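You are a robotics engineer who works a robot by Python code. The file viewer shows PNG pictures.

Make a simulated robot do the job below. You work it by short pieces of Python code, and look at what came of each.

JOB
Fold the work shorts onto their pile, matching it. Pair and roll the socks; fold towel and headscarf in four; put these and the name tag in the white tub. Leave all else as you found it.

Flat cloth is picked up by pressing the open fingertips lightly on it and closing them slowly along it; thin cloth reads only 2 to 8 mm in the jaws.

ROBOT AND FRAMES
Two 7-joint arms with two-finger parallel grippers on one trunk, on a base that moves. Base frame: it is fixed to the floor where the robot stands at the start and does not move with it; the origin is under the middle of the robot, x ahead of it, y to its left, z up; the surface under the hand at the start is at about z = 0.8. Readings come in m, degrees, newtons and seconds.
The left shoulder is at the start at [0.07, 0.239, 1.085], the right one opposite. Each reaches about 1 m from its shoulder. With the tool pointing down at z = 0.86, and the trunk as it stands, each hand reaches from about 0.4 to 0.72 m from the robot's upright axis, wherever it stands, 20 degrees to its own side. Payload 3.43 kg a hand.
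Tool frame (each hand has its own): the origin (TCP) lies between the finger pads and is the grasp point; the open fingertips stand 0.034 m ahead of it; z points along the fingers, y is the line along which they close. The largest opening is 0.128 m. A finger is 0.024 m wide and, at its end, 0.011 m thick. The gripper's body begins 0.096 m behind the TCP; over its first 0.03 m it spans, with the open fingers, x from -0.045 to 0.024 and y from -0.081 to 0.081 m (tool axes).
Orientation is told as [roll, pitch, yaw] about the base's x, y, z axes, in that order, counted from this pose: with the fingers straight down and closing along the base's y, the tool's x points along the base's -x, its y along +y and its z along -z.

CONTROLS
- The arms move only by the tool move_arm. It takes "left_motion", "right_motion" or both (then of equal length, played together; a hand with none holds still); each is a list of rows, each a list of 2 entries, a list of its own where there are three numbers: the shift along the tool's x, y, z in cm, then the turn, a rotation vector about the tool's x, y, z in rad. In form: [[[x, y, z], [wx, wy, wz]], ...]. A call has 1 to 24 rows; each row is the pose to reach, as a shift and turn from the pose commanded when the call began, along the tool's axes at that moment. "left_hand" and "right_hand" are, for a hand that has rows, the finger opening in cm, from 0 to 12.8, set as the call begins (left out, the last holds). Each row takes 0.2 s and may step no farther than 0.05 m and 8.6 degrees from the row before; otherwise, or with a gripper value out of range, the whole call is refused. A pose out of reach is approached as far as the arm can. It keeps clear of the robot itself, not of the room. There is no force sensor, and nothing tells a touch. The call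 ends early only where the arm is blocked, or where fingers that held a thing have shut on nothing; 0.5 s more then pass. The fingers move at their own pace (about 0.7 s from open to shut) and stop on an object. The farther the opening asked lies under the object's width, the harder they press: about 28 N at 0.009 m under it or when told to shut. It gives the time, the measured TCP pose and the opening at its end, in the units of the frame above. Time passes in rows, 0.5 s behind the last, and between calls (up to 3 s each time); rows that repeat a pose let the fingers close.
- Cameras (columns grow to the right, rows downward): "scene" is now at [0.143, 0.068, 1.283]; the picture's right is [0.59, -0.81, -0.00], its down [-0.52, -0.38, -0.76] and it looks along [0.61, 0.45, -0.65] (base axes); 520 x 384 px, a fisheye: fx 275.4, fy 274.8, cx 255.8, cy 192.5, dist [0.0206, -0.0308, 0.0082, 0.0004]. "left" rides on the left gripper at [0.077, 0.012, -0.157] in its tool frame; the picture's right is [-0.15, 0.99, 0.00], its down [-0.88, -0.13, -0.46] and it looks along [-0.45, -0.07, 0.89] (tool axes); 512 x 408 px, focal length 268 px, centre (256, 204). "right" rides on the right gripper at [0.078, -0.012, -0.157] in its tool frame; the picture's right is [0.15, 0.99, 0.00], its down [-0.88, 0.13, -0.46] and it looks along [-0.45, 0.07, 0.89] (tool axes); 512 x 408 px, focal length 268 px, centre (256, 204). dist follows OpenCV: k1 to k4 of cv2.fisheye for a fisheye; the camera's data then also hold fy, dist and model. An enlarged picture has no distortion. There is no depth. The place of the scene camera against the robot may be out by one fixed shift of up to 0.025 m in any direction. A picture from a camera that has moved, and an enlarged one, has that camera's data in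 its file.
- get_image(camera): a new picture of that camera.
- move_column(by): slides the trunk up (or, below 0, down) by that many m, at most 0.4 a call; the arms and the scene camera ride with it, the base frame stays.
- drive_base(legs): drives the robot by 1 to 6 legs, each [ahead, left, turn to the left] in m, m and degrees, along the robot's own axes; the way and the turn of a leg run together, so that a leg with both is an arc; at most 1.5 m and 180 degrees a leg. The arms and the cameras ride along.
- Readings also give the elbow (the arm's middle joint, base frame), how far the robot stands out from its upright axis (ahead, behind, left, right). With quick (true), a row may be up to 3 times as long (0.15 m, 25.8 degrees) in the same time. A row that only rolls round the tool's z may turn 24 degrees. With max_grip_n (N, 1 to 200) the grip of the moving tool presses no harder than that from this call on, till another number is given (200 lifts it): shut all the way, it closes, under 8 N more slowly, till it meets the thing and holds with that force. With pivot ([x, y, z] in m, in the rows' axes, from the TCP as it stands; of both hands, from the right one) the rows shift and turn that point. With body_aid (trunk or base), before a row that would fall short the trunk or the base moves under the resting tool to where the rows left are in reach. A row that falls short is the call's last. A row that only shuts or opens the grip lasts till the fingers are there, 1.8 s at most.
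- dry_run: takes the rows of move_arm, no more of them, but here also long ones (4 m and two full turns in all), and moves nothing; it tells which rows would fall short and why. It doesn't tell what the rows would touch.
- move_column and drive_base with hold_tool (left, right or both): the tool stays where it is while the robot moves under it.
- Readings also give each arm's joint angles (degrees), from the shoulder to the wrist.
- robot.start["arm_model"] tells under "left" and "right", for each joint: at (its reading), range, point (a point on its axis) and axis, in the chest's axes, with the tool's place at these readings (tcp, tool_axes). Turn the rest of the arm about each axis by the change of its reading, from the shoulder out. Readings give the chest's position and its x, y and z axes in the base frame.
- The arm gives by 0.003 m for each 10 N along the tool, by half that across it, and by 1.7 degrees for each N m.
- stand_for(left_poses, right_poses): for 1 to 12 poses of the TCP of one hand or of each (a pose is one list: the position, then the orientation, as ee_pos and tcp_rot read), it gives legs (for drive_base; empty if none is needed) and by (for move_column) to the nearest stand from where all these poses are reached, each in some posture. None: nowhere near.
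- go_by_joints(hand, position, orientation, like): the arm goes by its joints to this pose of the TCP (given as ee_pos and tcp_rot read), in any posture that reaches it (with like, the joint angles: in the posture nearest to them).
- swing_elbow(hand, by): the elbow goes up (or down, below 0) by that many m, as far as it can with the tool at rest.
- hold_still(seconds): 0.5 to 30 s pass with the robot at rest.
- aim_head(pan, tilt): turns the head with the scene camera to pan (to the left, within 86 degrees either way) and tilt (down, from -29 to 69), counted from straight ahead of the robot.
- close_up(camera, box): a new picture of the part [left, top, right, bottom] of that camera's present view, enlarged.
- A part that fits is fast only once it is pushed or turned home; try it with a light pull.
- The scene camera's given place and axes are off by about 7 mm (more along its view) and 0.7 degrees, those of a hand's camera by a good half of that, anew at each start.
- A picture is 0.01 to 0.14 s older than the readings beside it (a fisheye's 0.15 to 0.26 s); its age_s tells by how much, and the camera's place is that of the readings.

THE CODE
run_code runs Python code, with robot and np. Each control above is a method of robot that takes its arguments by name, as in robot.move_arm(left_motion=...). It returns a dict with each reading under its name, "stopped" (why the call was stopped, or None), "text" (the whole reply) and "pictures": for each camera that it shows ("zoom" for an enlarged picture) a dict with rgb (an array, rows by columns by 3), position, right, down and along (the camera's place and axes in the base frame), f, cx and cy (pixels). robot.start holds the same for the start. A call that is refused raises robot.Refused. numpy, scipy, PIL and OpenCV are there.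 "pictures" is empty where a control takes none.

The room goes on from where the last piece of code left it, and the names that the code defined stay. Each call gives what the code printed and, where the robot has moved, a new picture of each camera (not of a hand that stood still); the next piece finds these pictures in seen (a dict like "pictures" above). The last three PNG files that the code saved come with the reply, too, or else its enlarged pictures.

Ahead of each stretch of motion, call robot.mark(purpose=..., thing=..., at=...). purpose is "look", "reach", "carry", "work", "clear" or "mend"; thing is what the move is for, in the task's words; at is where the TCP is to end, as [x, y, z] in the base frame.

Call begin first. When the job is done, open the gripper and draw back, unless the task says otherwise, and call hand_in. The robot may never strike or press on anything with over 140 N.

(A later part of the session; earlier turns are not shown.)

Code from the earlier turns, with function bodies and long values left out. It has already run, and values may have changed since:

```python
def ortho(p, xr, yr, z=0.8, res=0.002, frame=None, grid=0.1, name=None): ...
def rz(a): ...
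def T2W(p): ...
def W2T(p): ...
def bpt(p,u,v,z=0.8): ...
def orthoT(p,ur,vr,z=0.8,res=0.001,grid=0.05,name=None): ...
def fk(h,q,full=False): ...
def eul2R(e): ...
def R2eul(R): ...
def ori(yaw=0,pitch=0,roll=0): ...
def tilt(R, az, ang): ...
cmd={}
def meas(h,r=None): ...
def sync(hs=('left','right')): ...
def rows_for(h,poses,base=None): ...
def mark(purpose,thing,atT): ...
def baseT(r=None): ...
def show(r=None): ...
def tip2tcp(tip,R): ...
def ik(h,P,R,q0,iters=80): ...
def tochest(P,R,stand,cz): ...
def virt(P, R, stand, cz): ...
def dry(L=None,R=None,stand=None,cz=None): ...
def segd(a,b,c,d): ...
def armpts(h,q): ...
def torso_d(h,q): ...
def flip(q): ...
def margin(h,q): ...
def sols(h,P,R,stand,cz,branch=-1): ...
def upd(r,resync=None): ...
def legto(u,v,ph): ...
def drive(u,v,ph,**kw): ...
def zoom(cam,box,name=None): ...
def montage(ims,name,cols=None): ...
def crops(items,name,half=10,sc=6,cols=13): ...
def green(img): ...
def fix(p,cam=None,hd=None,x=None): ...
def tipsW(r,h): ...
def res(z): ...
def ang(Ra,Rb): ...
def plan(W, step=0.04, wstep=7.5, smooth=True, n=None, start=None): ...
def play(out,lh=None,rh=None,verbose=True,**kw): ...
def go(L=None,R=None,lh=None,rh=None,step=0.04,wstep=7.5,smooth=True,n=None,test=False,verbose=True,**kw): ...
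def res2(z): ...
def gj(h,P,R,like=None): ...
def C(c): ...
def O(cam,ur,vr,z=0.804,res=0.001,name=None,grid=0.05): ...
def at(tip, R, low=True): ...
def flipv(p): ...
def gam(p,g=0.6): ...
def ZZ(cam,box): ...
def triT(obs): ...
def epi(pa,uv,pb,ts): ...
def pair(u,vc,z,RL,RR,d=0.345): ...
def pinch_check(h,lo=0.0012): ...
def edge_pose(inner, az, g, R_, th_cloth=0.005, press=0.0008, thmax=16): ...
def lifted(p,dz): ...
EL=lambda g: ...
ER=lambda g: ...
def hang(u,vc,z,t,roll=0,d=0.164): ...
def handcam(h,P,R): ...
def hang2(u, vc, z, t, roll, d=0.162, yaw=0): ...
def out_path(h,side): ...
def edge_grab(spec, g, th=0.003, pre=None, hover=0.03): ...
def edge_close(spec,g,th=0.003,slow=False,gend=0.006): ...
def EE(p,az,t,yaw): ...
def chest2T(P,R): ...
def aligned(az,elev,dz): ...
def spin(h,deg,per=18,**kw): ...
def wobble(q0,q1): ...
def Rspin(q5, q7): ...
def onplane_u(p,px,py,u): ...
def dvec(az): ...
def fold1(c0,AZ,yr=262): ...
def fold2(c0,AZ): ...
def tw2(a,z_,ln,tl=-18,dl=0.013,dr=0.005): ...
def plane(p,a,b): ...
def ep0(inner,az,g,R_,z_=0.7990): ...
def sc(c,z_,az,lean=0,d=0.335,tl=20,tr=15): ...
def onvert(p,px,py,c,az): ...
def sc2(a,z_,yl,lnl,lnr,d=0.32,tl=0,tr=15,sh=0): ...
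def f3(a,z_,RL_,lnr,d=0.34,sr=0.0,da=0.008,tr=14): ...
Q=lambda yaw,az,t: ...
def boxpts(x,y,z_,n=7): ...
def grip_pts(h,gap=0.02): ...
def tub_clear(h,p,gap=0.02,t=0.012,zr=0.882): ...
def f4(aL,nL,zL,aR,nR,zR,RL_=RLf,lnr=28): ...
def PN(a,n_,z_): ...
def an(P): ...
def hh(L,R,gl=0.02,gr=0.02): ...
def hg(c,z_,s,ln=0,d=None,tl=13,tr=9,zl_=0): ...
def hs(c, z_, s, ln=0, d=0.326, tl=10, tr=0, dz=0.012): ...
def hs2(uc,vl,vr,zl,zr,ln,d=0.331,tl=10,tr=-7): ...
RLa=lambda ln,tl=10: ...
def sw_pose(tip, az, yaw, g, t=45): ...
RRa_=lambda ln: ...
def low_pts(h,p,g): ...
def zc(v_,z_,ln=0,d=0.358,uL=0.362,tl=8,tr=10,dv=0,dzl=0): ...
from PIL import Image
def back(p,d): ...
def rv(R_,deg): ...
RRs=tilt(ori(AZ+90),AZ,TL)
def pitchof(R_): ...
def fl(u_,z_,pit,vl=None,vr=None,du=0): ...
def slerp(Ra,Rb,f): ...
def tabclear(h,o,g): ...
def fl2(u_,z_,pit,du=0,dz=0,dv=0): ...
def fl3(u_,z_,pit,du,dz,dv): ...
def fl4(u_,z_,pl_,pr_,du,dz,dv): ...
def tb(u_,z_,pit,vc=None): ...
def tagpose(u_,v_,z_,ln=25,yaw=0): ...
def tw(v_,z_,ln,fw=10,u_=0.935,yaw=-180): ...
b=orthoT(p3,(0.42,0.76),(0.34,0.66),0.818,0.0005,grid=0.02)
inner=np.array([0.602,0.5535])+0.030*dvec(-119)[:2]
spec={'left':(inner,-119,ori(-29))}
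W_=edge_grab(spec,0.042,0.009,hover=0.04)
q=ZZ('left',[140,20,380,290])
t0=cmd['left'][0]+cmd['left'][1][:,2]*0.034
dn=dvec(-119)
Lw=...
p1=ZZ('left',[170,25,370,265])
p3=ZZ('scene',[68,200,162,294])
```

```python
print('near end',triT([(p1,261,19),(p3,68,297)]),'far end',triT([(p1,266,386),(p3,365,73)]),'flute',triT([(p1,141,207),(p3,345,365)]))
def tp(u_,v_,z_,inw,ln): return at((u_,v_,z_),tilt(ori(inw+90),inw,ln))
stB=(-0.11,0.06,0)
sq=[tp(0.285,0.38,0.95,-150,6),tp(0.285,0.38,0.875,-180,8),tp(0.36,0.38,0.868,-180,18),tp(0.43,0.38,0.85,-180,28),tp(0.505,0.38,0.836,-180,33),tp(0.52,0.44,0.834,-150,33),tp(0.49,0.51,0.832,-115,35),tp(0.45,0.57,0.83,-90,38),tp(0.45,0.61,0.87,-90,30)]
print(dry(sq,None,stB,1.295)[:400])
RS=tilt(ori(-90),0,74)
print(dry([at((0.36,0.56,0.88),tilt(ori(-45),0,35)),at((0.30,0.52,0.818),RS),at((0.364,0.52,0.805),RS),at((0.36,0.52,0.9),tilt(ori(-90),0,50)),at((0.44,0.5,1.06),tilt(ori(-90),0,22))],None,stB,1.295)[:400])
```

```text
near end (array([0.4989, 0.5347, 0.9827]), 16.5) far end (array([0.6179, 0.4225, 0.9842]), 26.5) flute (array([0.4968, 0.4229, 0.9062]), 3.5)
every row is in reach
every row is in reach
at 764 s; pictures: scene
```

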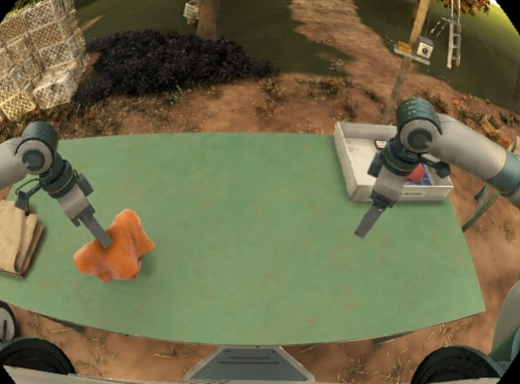

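```python
mark('mend','towel',tp(0.285,0.38,0.85,-180,22)[0])
drive(*stB)
go(L=[tp(0.28,0.38,0.93,-160,12),tp(0.285,0.38,0.85,-180,24)],step=0.03)
p1=ZZ('left',[100,0,420,290]); p3=ZZ('scene',[110,190,270,350]); montage([p1,p3],'z1.png')
```

```text
left T [0.2982 0.3797 0.8812] rpy [-23.7   0.1 -89.6] gap 0.009 err [-0.7 -0.3  0.1] q [60.8, 56.9, -83.8, 113.9, 87.7, -92.6, -33.0] elb [0.19 0.64 1.17]
right T [ 0.354  -0.2083  1.0097] rpy [-0.1 -0.1 58.2] gap 0.0998 err [-0.6 -0.3  0.3] q [70.5, 56.5, -74.3, 130.0, 81.0, -96.1, 13.6] elb [ 0.21 -0.52  1.22]
base [-0.107  0.066  0.05 ] chest z 1.2952 head [0.0, 52.0] t 768.8 stopped None
at 769 s; pictures: scene, right, left, z1.png
```

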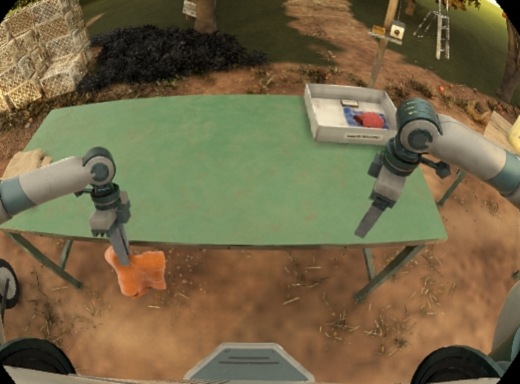

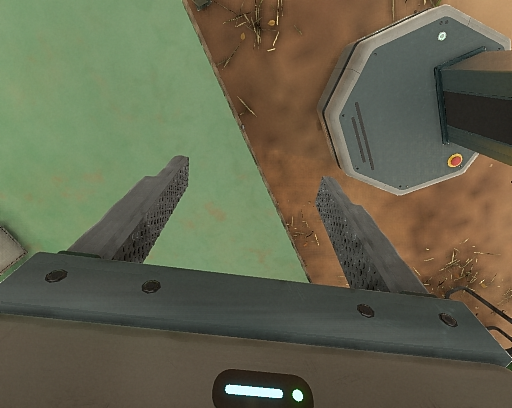

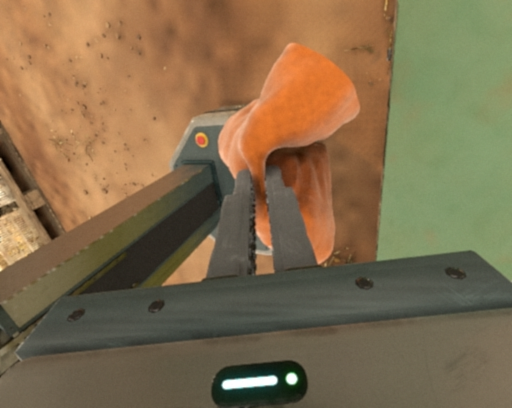

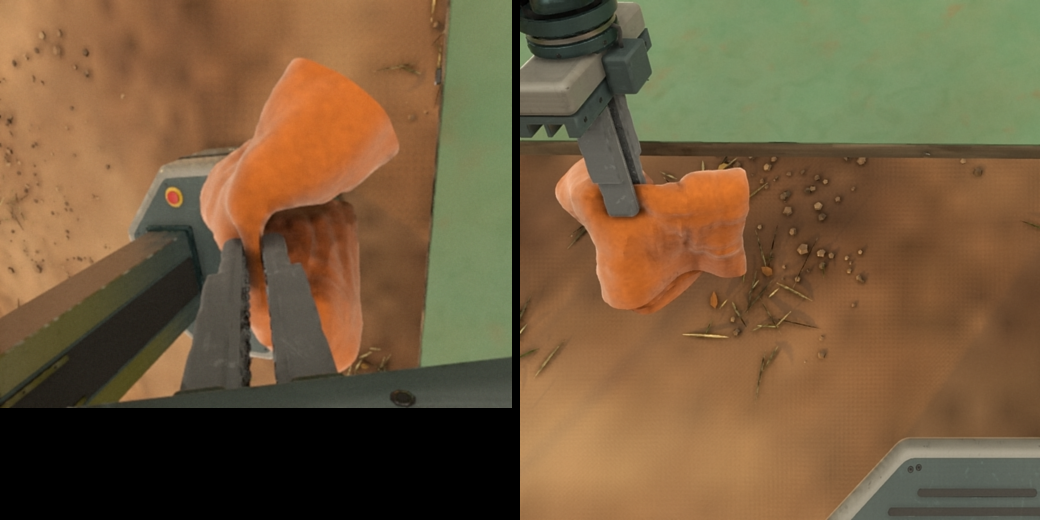

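```python
Lw=[tp(0.35,0.38,0.852,-180,28),tp(0.43,0.38,0.846,-180,32),tp(0.52,0.38,0.836,-180,34)]
mark('mend','towel',Lw[-1][0])
go(L=Lw,step=0.03)
p1=ZZ('left',[60,0,420,290]); p3=ZZ('scene',[100,140,240,270]); montage([p1,p3],'z1.png')
```

```text
left T [0.5392 0.3801 0.8643] rpy [-33.8   0.1 -90.2] gap 0.009 err [0.2 0.1 0.1] q [70.5, 22.0, -85.0, 36.7, 89.4, -106.6, -75.1] elb [0.35 0.43 1.16]
right T [ 0.3539 -0.2088  1.0095] rpy [-0.1 -0.1 58.2] gap 0.0998 err [-0.7 -0.8  0.1] q [70.5, 56.5, -74.3, 130.2, 81.0, -96.1, 13.7] elb [ 0.21 -0.52  1.22]
base [-0.107  0.066 -0.05 ] chest z 1.2949 head [0.0, 52.0] t 772.3 stopped None
at 772 s; pictures: scene, left, z1.png
```

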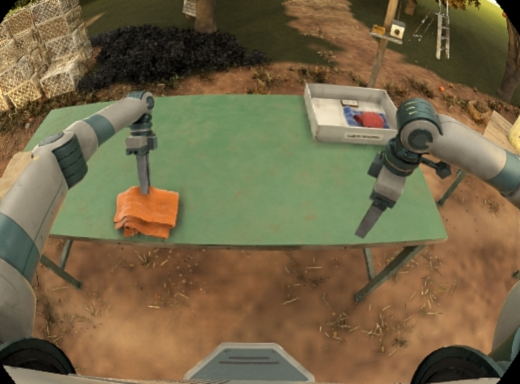

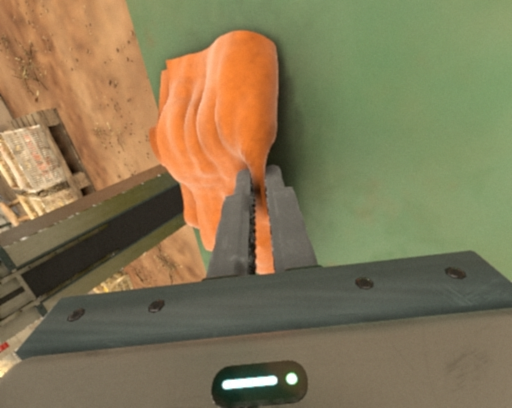

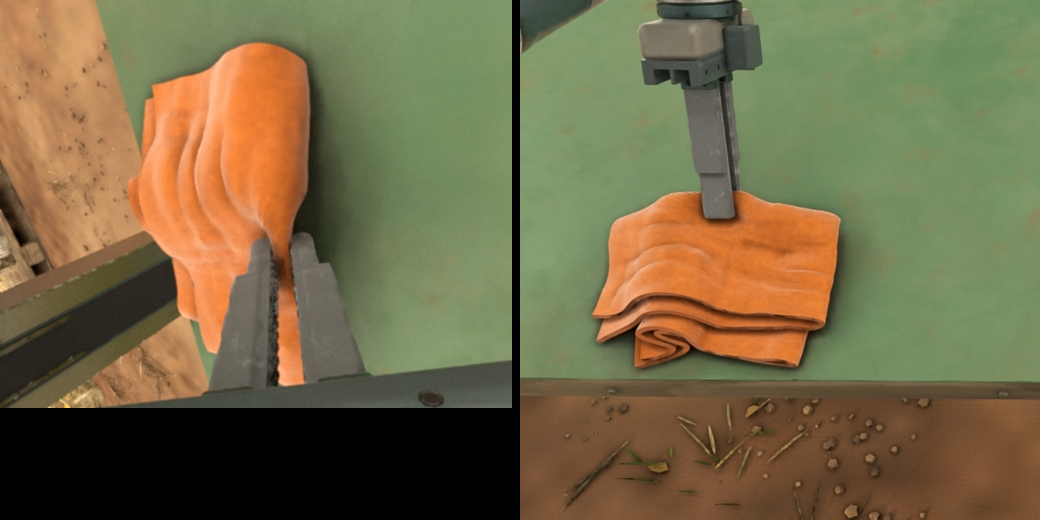

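```python
p3=ZZ('scene',[108,178,186,248]); Image.fromarray(p3['rgb']).resize((1000,1000)).save('z1.png')
a=orthoT(p3,(0.36,0.58),(0.24,0.52),0.812,0.00035,grid=0.02); a.save('z2.png')
```

```text
at 772 s; pictures: z1.png, z2.png
```

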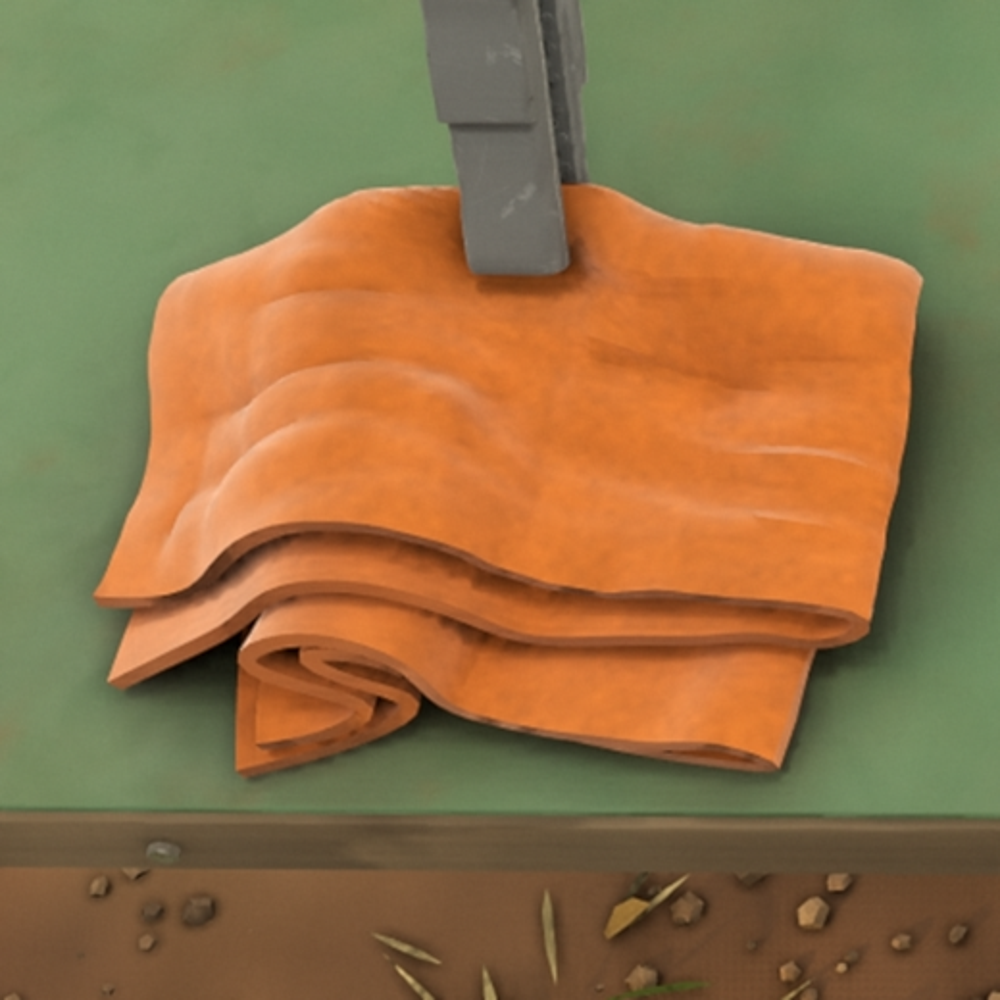

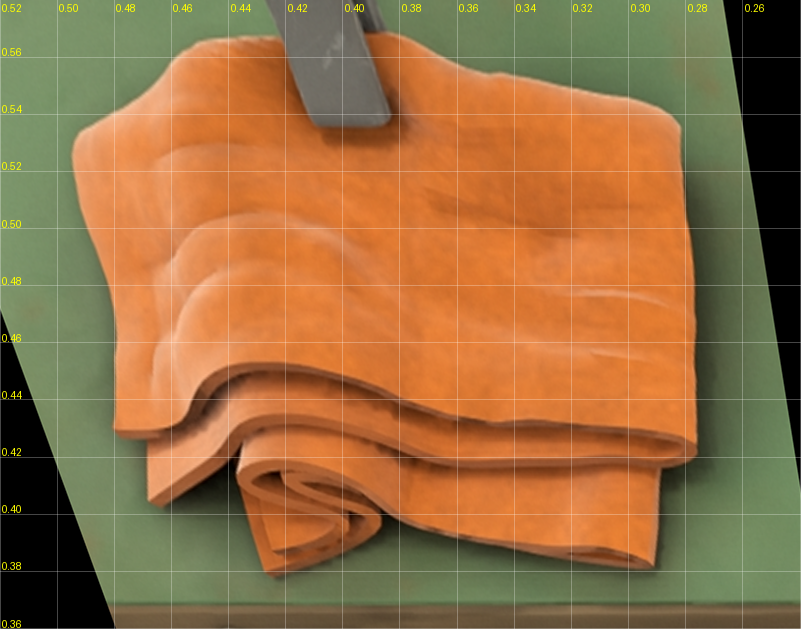

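```python
Lw=[tp(0.518,0.37,0.823,-180,34)+(0.015,),tp(0.512,0.25,0.822,-180,33),tp(0.492,0.13,0.822,-180,33)]
out=plan({'left':Lw},0.045,7.5); print(dry(out['left'],None)[:200])
mark('mend','towel',Lw[-1][0]); play(out)
p1=ZZ('left',[60,0,420,290]); p3=ZZ('scene',[180,165,290,275]); montage([p1,Image.fromarray(p3['rgb']).resize((900,900))],'z1.png')
```

```text
every row is in reach
left T [0.5098 0.1296 0.85  ] rpy [-33.2  -0.1 -89.9] gap 0.009 err [-0.7 -0.4 -0.5] q [68.1, 5.1, -84.0, 42.6, 92.5, -102.8, -51.8] elb [0.36 0.31 1.14]
right T [ 0.3541 -0.2087  1.0095] rpy [-0.1 -0.1 58.2] gap 0.0998 err [-0.5 -0.7  0.1] q [70.5, 56.4, -74.3, 130.2, 81.0, -96.2, 13.8] elb [ 0.21 -0.52  1.22]
base [-0.107  0.066  0.05 ] chest z 1.295 head [0.0, 52.0] t 774.5 stopped None
at 775 s; pictures: scene, left, z1.png
```

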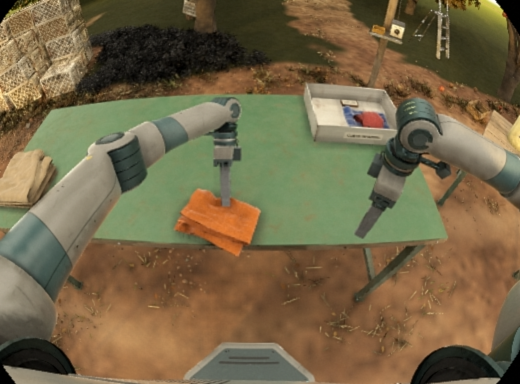

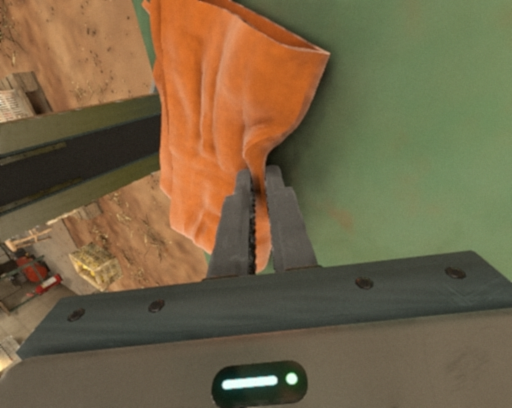

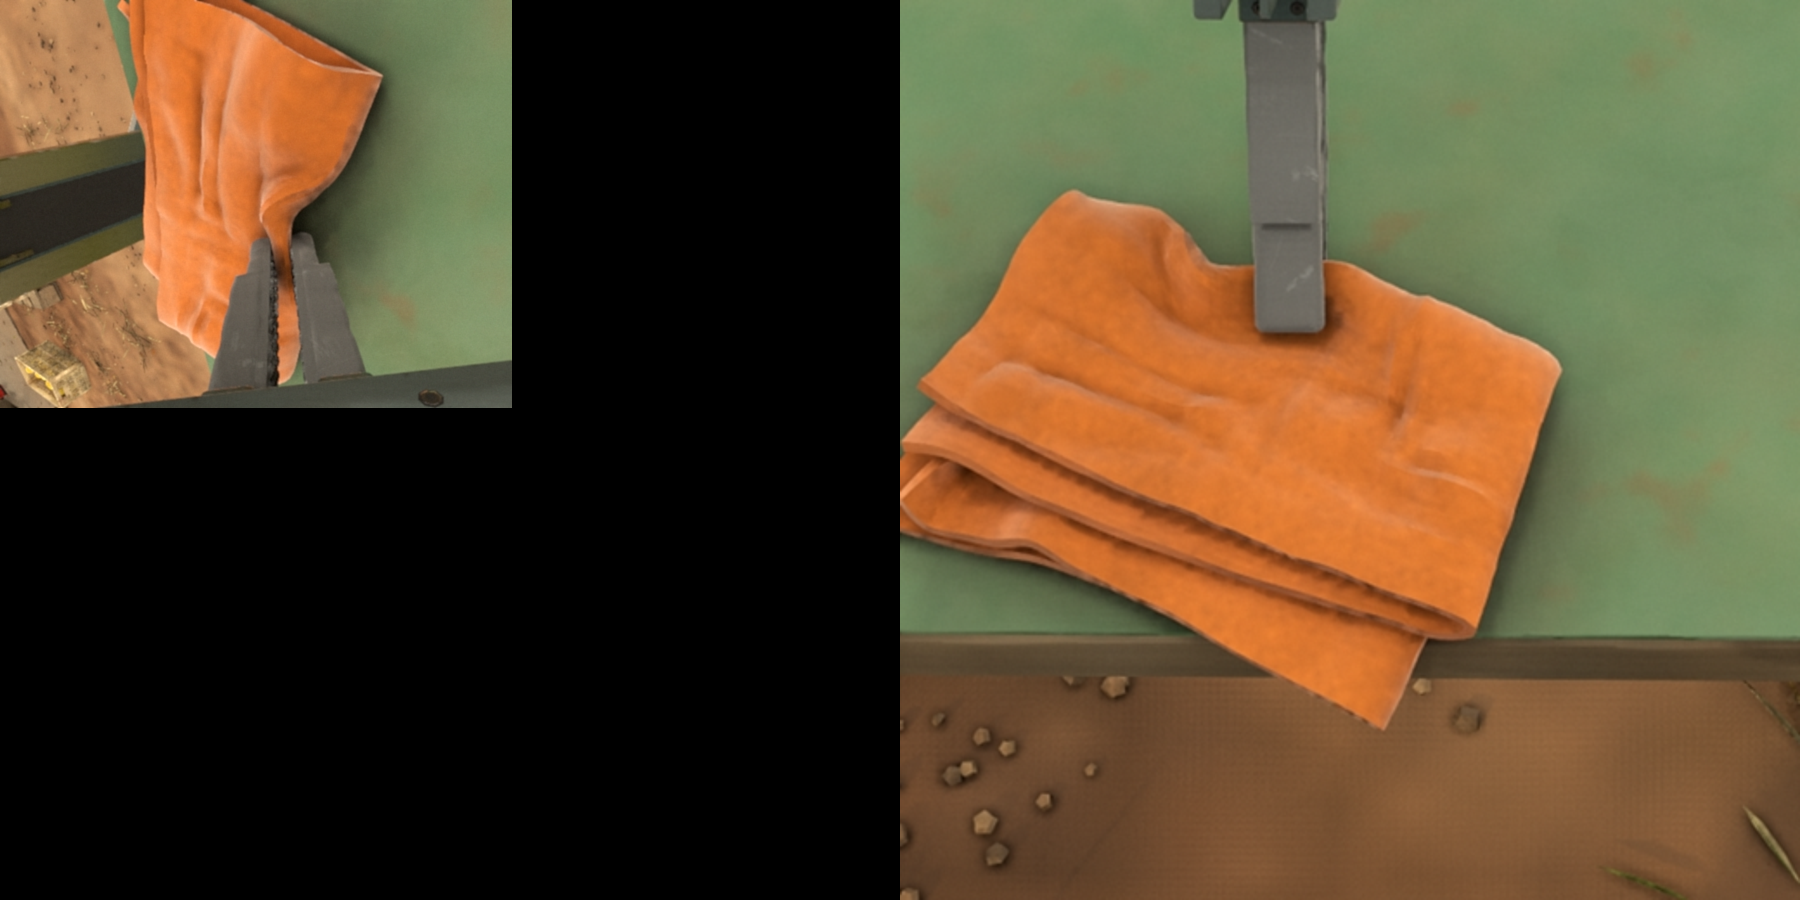

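```python
p3=ZZ('scene',[168,170,278,275]); a=orthoT(p3,(0.32,0.58),(-0.02,0.30),0.808,0.00035,grid=0.02); a.save('z2.png')
```

```text
at 775 s; pictures: z2.png
```

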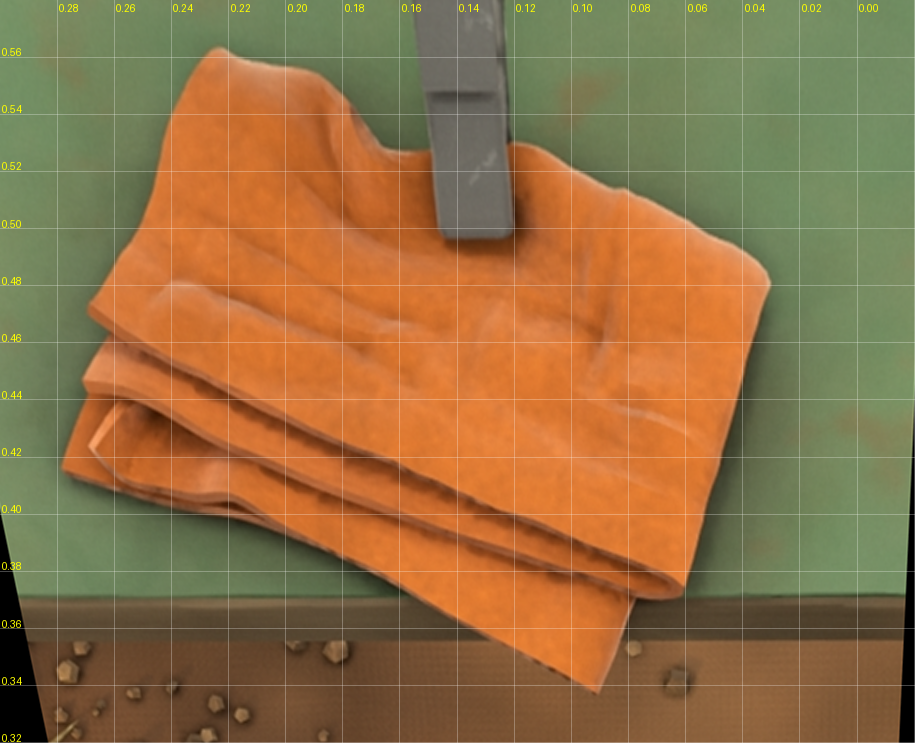

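```python
w=tp(0.476,0.185,0.822,-175,33)
mark('mend','towel',w[0]); go(L=[w],step=0.018)
p3=ZZ('scene',[160,170,270,275]); a=orthoT(p3,(0.31,0.56),(0.03,0.35),0.808,0.00035,grid=0.02); a.save('z2.png')
```

```text
left T [0.4945 0.1869 0.851 ] rpy [-32.9   0.1 -85.1] gap 0.009 err [0.  0.2 0.5] q [66.2, 15.5, -81.6, 55.5, 93.0, -102.0, -44.9] elb [0.35 0.39 1.13]
right T [ 0.3539 -0.2093  1.0093] rpy [-0.1 -0.1 58.2] gap 0.0998 err [-0.7 -1.3 -0.1] q [70.5, 56.5, -74.3, 130.2, 81.0, -96.1, 13.7] elb [ 0.21 -0.52  1.22]
base [-0.107  0.066  0.05 ] chest z 1.295 head [0.0, 52.0] t 776.5 stopped None
at 776 s; pictures: scene, left, z2.png
```

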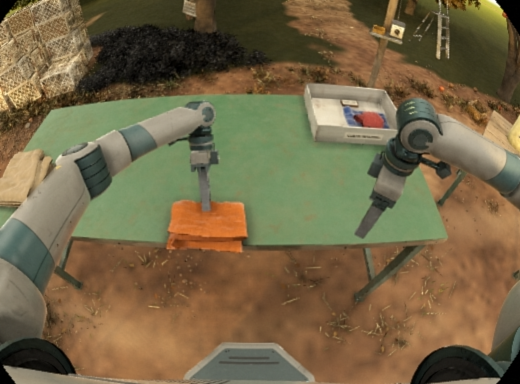

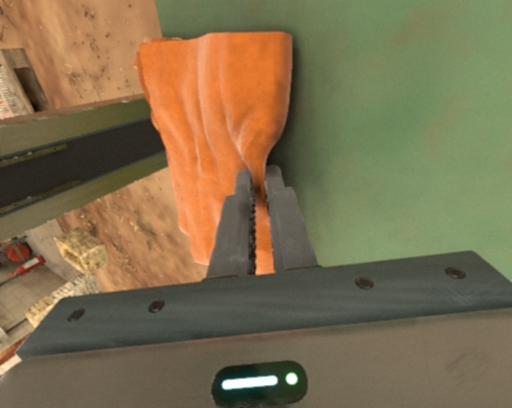

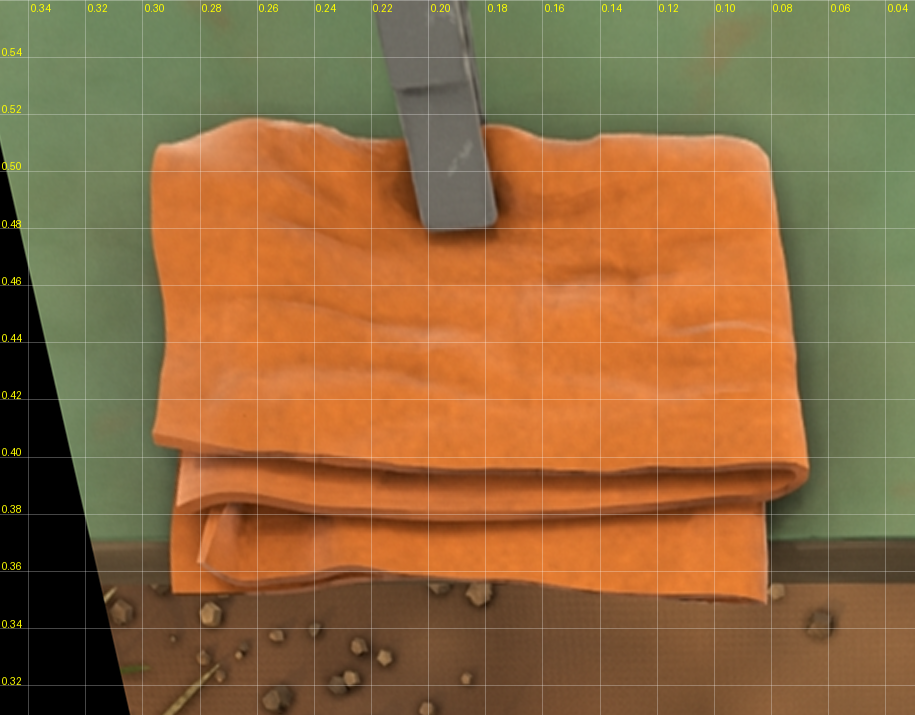

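```python
a0=cmd['left']; yv=a0[1][:,1]*np.sign(a0[1][2,1])
a1=(a0[0]+yv*0.008+[0,0,0.002],a0[1])
Lw=[a1+(0.004,),tp(0.50,0.19,0.86,-175,24)+(0.02,),at((0.46,0.25,0.905),tilt(ori(-92),0,10))]
vL,vR=0.268,0.105
Rw=[at((0.36,-0.17,0.965),slerp(cmd['right'][1],RRs,0.1)),at((0.355,-0.12,0.945),slerp(cmd['right'][1],RRs,0.25)),at((0.345,-0.04,0.915),slerp(cmd['right'][1],RRs,0.5))]
out=plan({'left':Lw,'right':Rw},0.035,7.5); print(dry(out['left'],out['right'])[:200])
mark('clear','towel',Lw[-1][0]); play(out,lh=4.2,rh=5)
p3=ZZ('scene',[160,170,270,275]); p1=ZZ('left',[130,30,480,290])
a=orthoT(p3,(0.31,0.56),(0.03,0.35),0.808,0.0004,grid=0.02); b=orthoT(p1,(0.31,0.56),(0.03,0.35),0.818,0.0004,grid=0.02); montage([a,b],'z2.png')
```

```text
right hand would fall short: row 8, 9, 10 (row 8: joint 4 at its end (1 is at the shoulder); short by 0.017 m and 4.0 degrees; the last pose is in reach with the trunk moved by 0.05 m; with body_aid t
!! clock: 779.4
left_ee_pos: [0.3707, 0.3933, 0.9235]
left_tcp_rot: [-3.4, -0.3, -66.2]
left_finger_gap: 0.042
left_joint angles: [71.6, 32.3, -83.2, 95.7, 77.2, -89.6, -26.6]
left_elbow: [0.1, 0.589, 1.18]
right_ee_pos: [0.3416, 0.0561, 0.9611]
right_tcp_rot: [-25.5, -6.7, 95.8]
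right_finger_gap: 0.0496
right_joint angles: [63.5, 36.4, -87.8, 144.2, 40.1, -106.5, 28.4]
right_elbow: [0.423, -0.261, 1.135]
right hand out of reach, approached as far as the arm can: row 8 (row 8: joint 4 at its end (1 is at the shoulder); short by 0.017 m and 4.0 degrees)
left joints allow a turn about the tool's z 
left T [0.4943 0.2185 0.9235] rpy [ -3.4  -0.3 -89.1] gap 0.042 err [ 40.2 -31.5 -15. ] q [71.6, 32.3, -83.2, 95.7, 77.2, -89.6, -26.6] elb [0.32 0.5  1.18]
right T [ 0.3366 -0.081   0.9611] rpy [-25.5  -6.7  73. ] gap 0.0496 err [ 12.4 -41.   19.2] q [63.5, 36.4, -87.8, 144.2, 40.1, -106.5, 28.4] elb [ 0.29 -0.4   1.14]
base [-0.107  0.066  0.05 ] chest z 1.2958 head [0.0, 52.0] t 779.4 stopped None
Traceback (most recent call last):
  File "code304", line 7, in <module>
    mark('clear','towel',Lw[-1][0]); play(out,lh=4.2,rh=5)
                                     ~~~~^^^^^^^^^^^^^^^^^
  File "code14", line 42, in play
    print('!!',r['text'][:600]); show(); raise RuntimeError('move fell short or was stopped')
                                         ^^^^^^^^^^^^^^^^^^^^^^^^^^^^^^^^^^^^^^^^^^^^^^^^^^^^
RuntimeError: move fell short or was stopped
at 779 s; pictures: scene, right, left
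```

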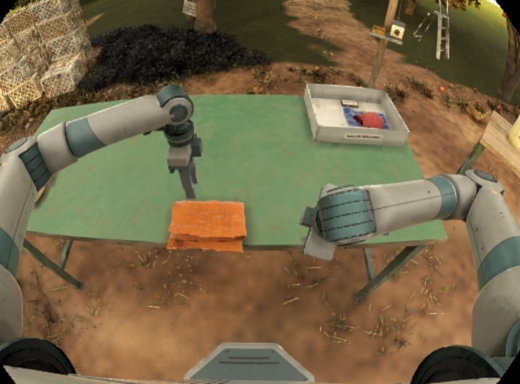

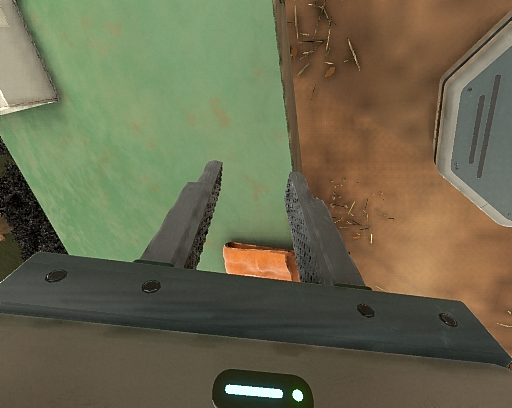

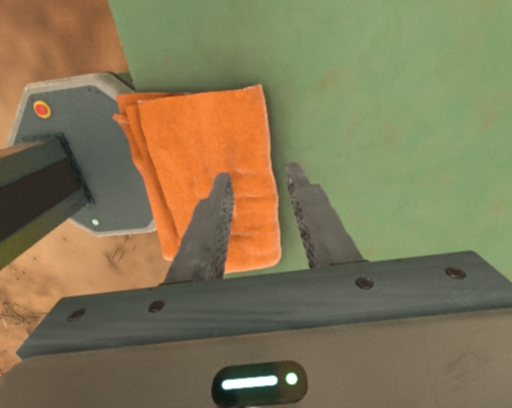

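```python
sync()
p3=ZZ('scene',[160,180,255,265]); p1=ZZ('left',[95,65,330,285])
b=orthoT(p1,(0.31,0.56),(0.03,0.35),0.815,0.0004,grid=0.02)
montage([Image.fromarray(p3['rgb']).resize((780,780)),Image.fromarray(p1['rgb']).resize((979,780))],'z1.png'); b.save('z2.png')
```

```text
at 779 s; pictures: z1.png, z2.png
```

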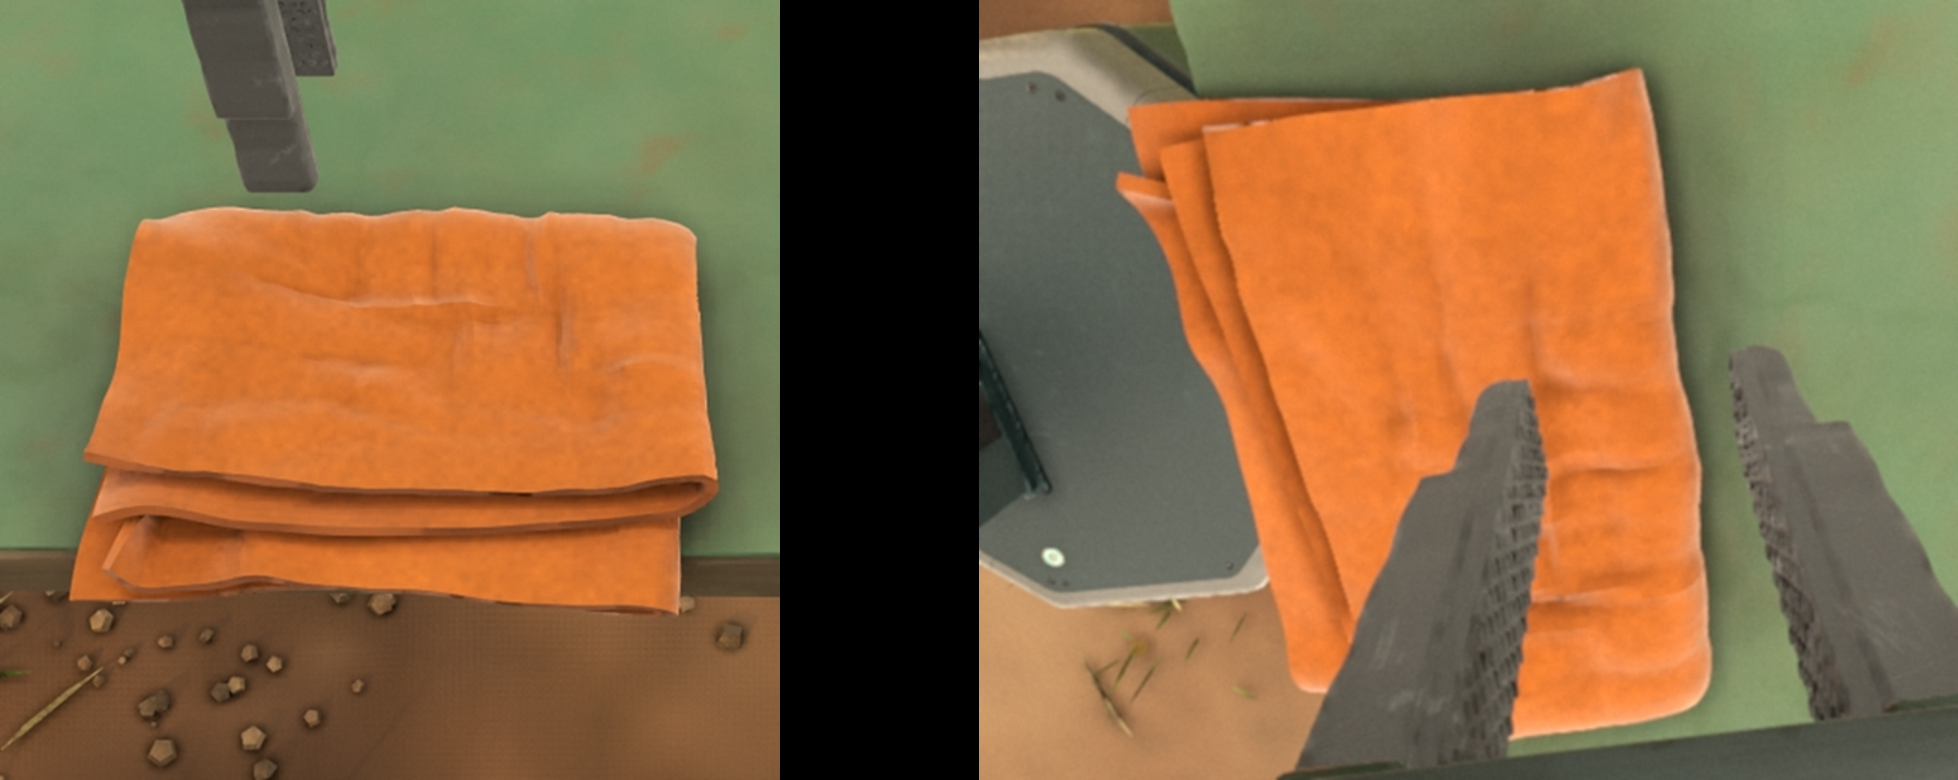

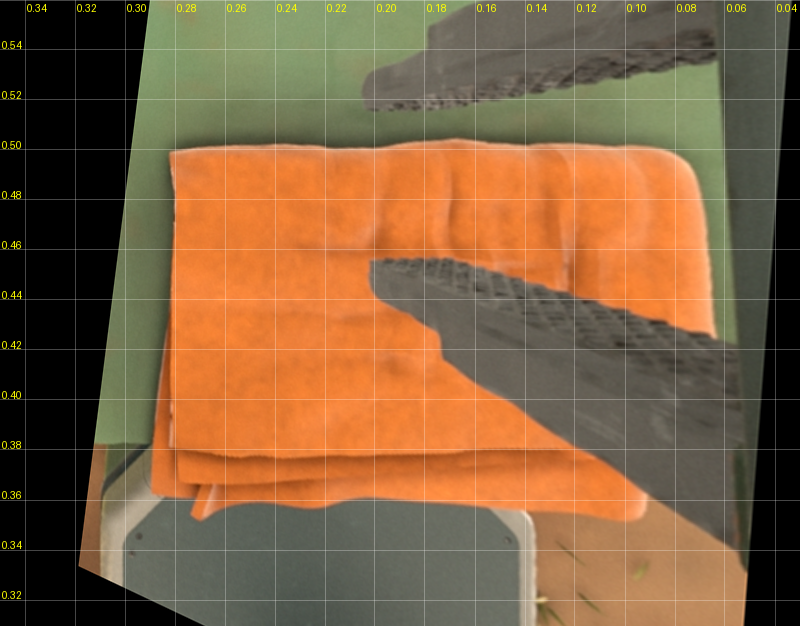

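```python
k1=512/979; k3=520/780
for n,a,b in(('1',(224,128),(85,458)),('2',(182,148),(92,515)),('3',(138,176),(103,568)),('4',(150,106),(71,600)),('spineL',(661,70),(141,221)),('botR',(321,688),(679,612)),('spineR',(725,695),(694,232))):
    print(n,triT([(p1,a[0]*k1,a[1]*k1),(p3,b[0]*k3,b[1]*k3)]))
p2=ZZ('right',[210,225,310,285]); Image.fromarray(p2['rgb']).save('z1.png')
```

```text
1 (array([0.3917, 0.284 , 0.8364]), 1.6)
2 (array([0.3747, 0.2802, 0.8277]), 1.9)
3 (array([0.3576, 0.2744, 0.8227]), 1.8)
4 (array([0.3555, 0.2901, 0.8015]), 1.9)
spineL (array([0.4984, 0.285 , 0.8263]), 5.5)
botR (array([0.349 , 0.0835, 0.8054]), 4.4)
spineR (array([0.4988, 0.0807, 0.8189]), 1.0)
at 779 s; pictures: z1.png
```

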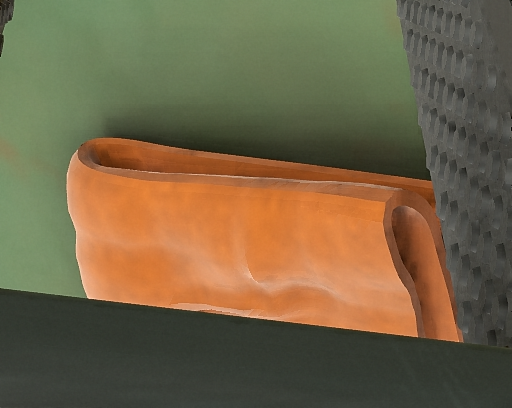

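```python
AZ=8; TL=80
RLs=tilt(ori(-AZ-90),-AZ,TL); RRs=tilt(ori(AZ+90),AZ,TL); P0=pitchof(RLs)
vL,vR=0.264,0.108
sq=[(0.315,0.812,P0),(0.367,0.804,P0),(0.375,0.86,62),(0.43,0.94,42),(0.52,1.04,28),(0.60,1.09,22),(0.60,1.06,22),(0.52,1.02,20),(0.44,0.96,14),(0.40,0.935,5),(0.45,0.89,-14),(0.515,0.835,-28),(0.55,0.84,-10)]
ws=[fl(*s) for s in sq]; print(hh(*ws[0],0.04,0.04))
for stand,cz in[(tuple(baseT()),1.295),((-0.107,0.186,0),1.295),((-0.107,0.186,0),1.35),((-0.12,0.186,0),1.32)]:
    o=plan({'left':[w[0] for w in ws[:2]],'right':[w[1] for w in ws[:2]]},0.045,8,start={h:((cmd[h][0]+np.array([stand[0]-baseT()[0],stand[1]-baseT()[1],cz-1.295])),cmd[h][1]) for h in cmd})
    L=o['left'][1::2][:11]+[w[0] for w in ws]; R_=o['right'][1::2][:11]+[w[1] for w in ws]
    print(stand,cz,len(L),dry(L,R_,stand,cz)[:420].replace('\n',' | '))
```

```text
0.037
(np.float64(-0.1073905699533483), np.float64(0.06576264505853613), np.float64(0.04999999999999716)) 1.295 20 right hand would fall short: row 4, 5, 6, 7, 8, 9, 10 (row 4: joint 3, 6 at its end (1 is at the shoulder); short by 0.015 m and 4.0 degrees; another posture of the arm reaches the last pose; with body_aid the robot looks for a place from which the rows are in reach)
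(-0.107, 0.186, 0) 1.295 20 right hand would fall short: row 1, 2, 3, 4 (row 1: joint 4 at its end (1 is at the shoulder); short by 0.036 m and 8.0 degrees; another posture of the arm reaches the last pose; with body_aid the robot looks for a place from which the rows are in reach)
(-0.107, 0.186, 0) 1.35 20 right hand would fall short: row 1 (row 1: joint 4 at its end (1 is at the shoulder); short by 0.042 m and 7.0 degrees; another posture of the arm reaches the last pose; with body_aid the robot looks for a place from which the rows are in reach)
(-0.12, 0.186, 0) 1.32 20 right hand would fall short: row 1 (row 1: joint 4 at its end (1 is at the shoulder); short by 0.033 m and 8.0 degrees; another posture of the arm reaches the last pose; with body_aid the robot looks for a place from which the rows are in reach)
at 779 s; pictures: scene
```

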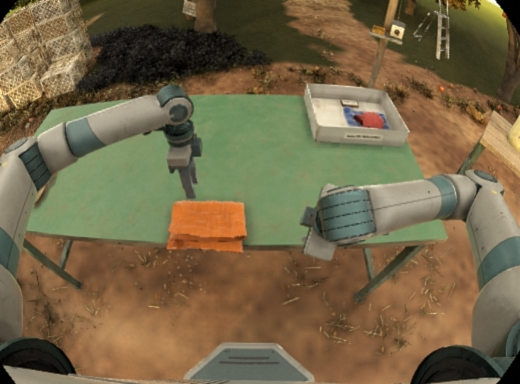

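```python
pre=fl(0.315,0.812,P0)
mark('mend','towel',pre[0][0])
drive(-0.115,0.186,0)
upd(robot.move_column(by=0.06,hold_tool='both'),('left','right')); show()
Lw=[at((0.40,0.30,0.885),slerp(cmd['left'][1],RLs,0.35)),at((0.32,0.275,0.845),slerp(cmd['left'][1],RLs,0.8)),pre[0]]
Rw=[at((0.335,0.06,0.885),slerp(cmd['right'][1],RRs,0.25)),at((0.315,0.09,0.84),slerp(cmd['right'][1],RRs,0.7)),pre[1]]
out=plan({'left':Lw,'right':Rw},0.035,7.5); t_=dry(out['left'],out['right']); print(t_[:400])
print(min(hh(a,b,0.045,0.045) for a,b in zip(out['left'],out['right'])),tabclear('left',out['left'],0.045),tabclear('right',out['right'],0.045))
if t_.startswith('every'):
    play(out,lh=4.6,rh=4.2)
    p1=ZZ('left',[170,60,370,220]); p2=ZZ('right',[150,60,350,220]); p3=ZZ('scene',[200,195,300,290]); montage([p1,p2,p3],'z1.png')
```

```text
left T [0.486  0.3392 0.9232] rpy [ -3.4  -0.2 -89.2] gap 0.042 err [0. 0. 0.] q [67.4, 31.1, -85.3, 91.8, 73.4, -84.8, -28.7] elb [0.31 0.62 1.21]
right T [0.328  0.0394 0.9606] rpy [-25.6  -6.6  73. ] gap 0.0496 err [0. 0. 0.] q [58.2, 37.2, -93.0, 139.4, 30.5, -101.0, 26.6] elb [ 0.26 -0.29  1.16]
base [-0.119  0.182  0.05 ] chest z 1.355 head [0.0, 52.0] t 782.6 stopped None
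every row is in reach
0.037 0.017 0.017
left T [0.2817 0.268  0.8182] rpy [ 79.8   0.  -97.8] gap 0.046 err [-0.2 -0.7  0.3] q [29.8, 27.2, -116.4, 105.5, -60.3, -95.9, 22.0] elb [0.13 0.59 1.01]
right T [0.2829 0.1041 0.8177] rpy [-79.7   0.   98. ] gap 0.0416 err [ 1.1  0.8 -0.2] q [29.5, 26.5, -115.8, 105.2, -59.8, -96.0, 21.5] elb [ 0.14 -0.22  1.  ]
base [-0.119  0.182  0.05 ] chest z 1.3563 head [0.0, 52.0] t 786.4 stopped None
at 786 s; pictures: scene, right, left, z1.png
```

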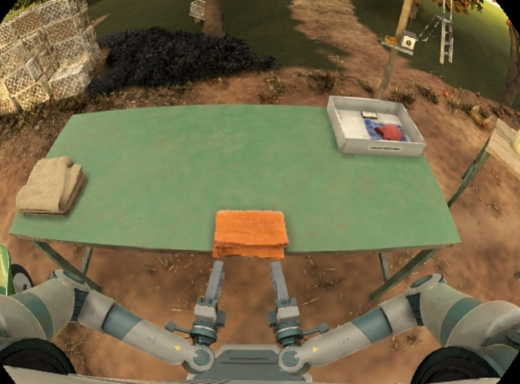

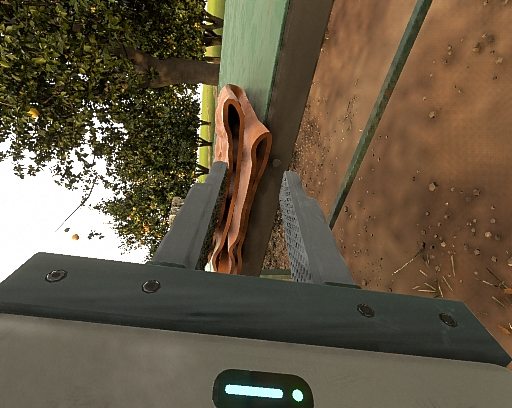

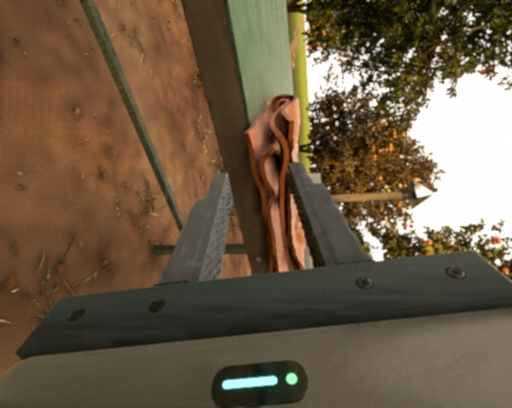

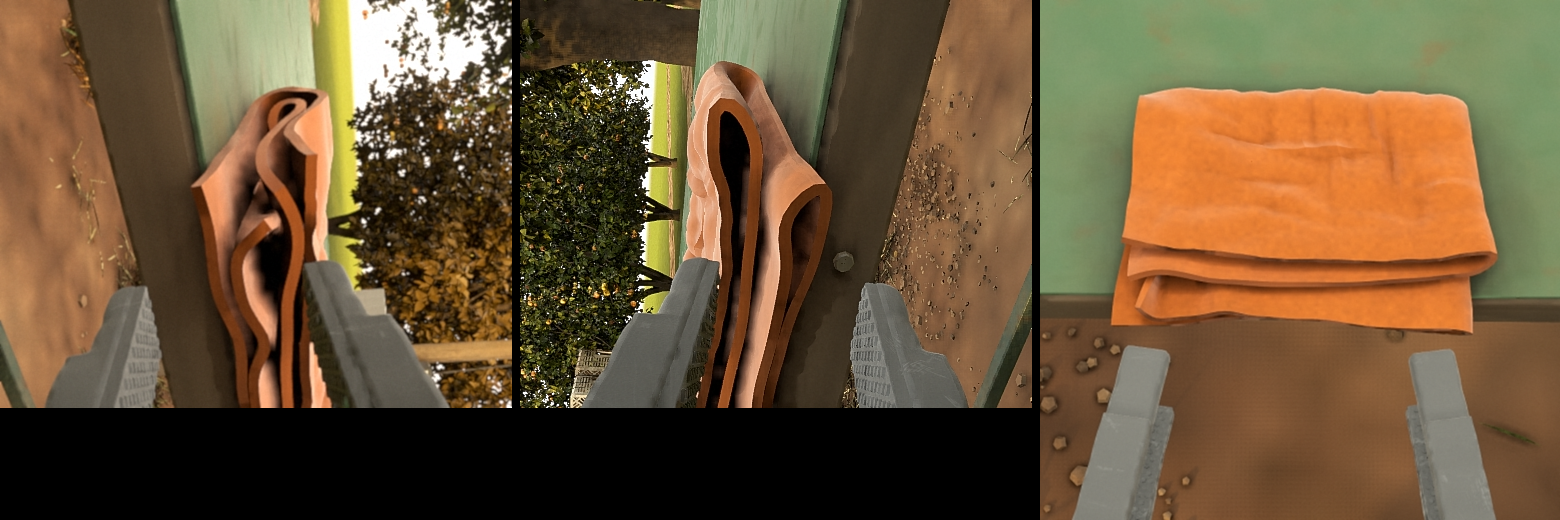

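```python
g0=fl(0.365,0.8045,P0,du=0.0015); g0=(lifted(g0[0],0.001),g0[1])
mark('mend','towel',g0[0][0])
out=plan({'left':[g0[0]],'right':[g0[1]]},0.013); play(out,verbose=False)
play({'left':[g0[0]]*2,'right':[g0[1]]*2},lh=0,rh=0,max_grip_n=30)
p1=ZZ('left',[190,90,330,210]); p2=ZZ('right',[190,90,330,210]); p3=ZZ('scene',[200,195,300,290]); montage([p1,p2,p3],'z1.png')
```

```text
left T [0.3344 0.2686 0.8115] rpy [ 79.8   0.  -97.8] gap 0.005 err [ 1.  -0.   0.1] q [32.9, 27.3, -113.4, 101.9, -56.7, -90.2, 24.1] elb [0.15 0.59 1.02]
right T [0.3325 0.1047 0.8104] rpy [-80.1   0.1  97.9] gap 0.0053 err [ 0.6  1.4 -0. ] q [32.8, 26.1, -113.9, 101.1, -56.5, -91.4, 24.2] elb [ 0.16 -0.22  1.01]
base [-0.119  0.182  0.05 ] chest z 1.3555 head [0.0, 52.0] t 789.4 stopped None
at 789 s; pictures: scene, right, left, z1.png
```

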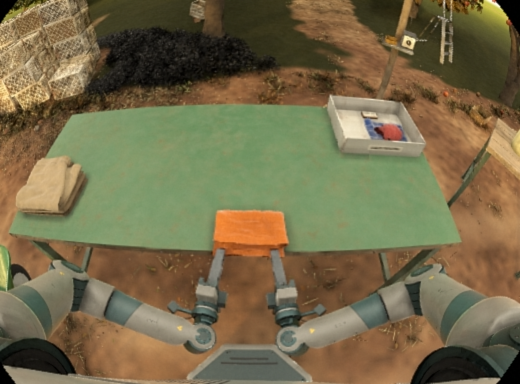

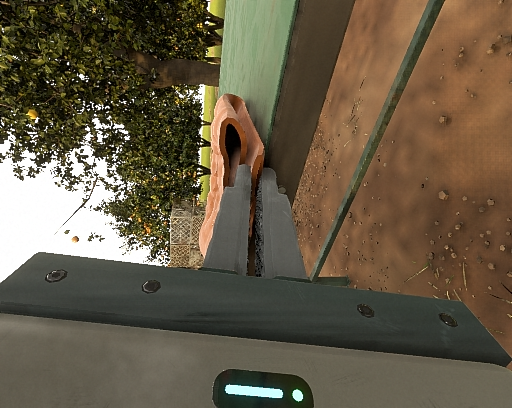

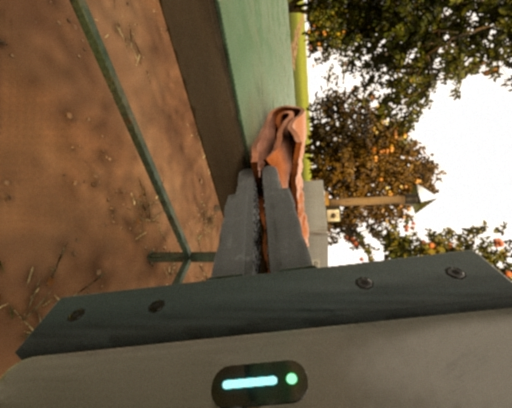

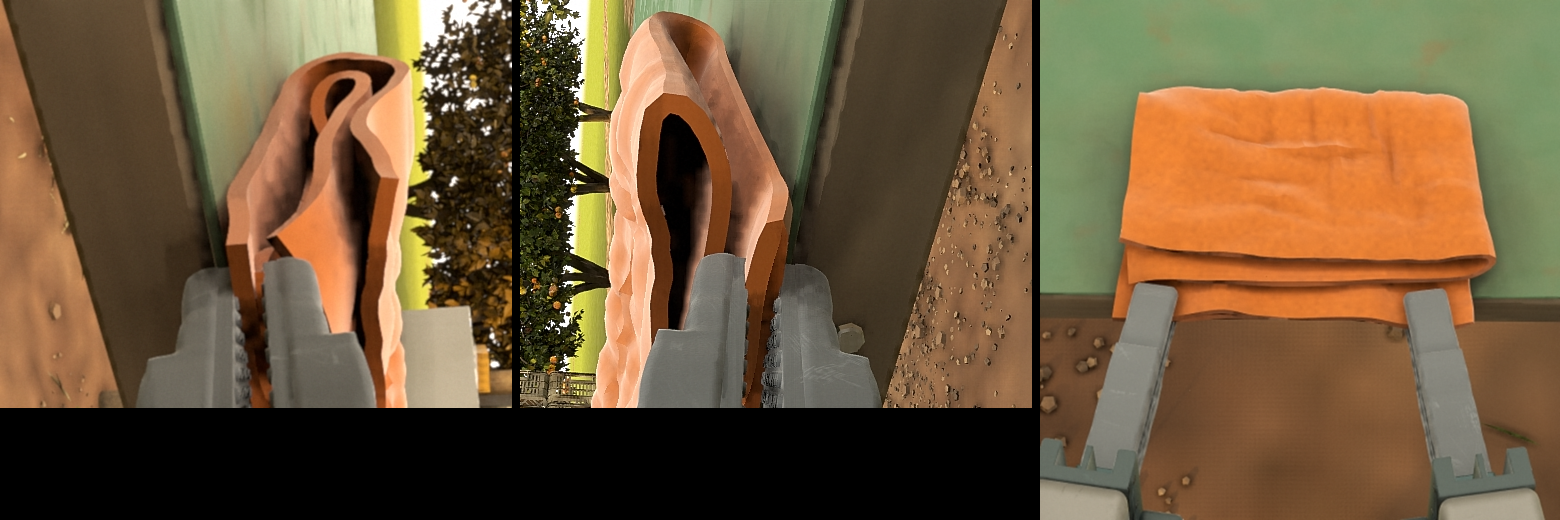

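```python
ws=[fl(0.37,0.85,66),fl(0.41,0.94,45),fl(0.49,1.04,29),fl(0.575,1.095,21)]
mark('mend','towel',ws[-1][0][0])
out=plan({'left':[w[0] for w in ws],'right':[w[1] for w in ws]},0.034,7); t_=dry(out['left'],out['right']); print(t_[:300])
if t_.startswith('every'):
    play(out)
    p1=ZZ('left',[100,20,380,250]); p2=ZZ('right',[140,20,420,250]); p3=ZZ('scene',[180,90,320,230]); montage([p1,p2,p3],'z1.png')
```

```text
every row is in reach
left T [0.5628 0.2695 1.1268] rpy [ 21.7  -7.  -94.2] gap 0.005 err [-0.1  0.8  0.4] q [79.7, 29.6, -76.6, 102.7, 65.4, -85.0, -22.4] elb [0.33 0.61 1.29]
right T [0.5628 0.1037 1.1271] rpy [-21.6  -6.9  94.1] gap 0.005 err [-0.1  0.3  0.7] q [78.3, 28.6, -74.6, 102.6, 64.2, -87.0, -22.2] elb [ 0.34 -0.23  1.28]
base [-0.119  0.182  0.05 ] chest z 1.3553 head [0.0, 52.0] t 792.7 stopped None
at 793 s; pictures: scene, right, left, z1.png
```

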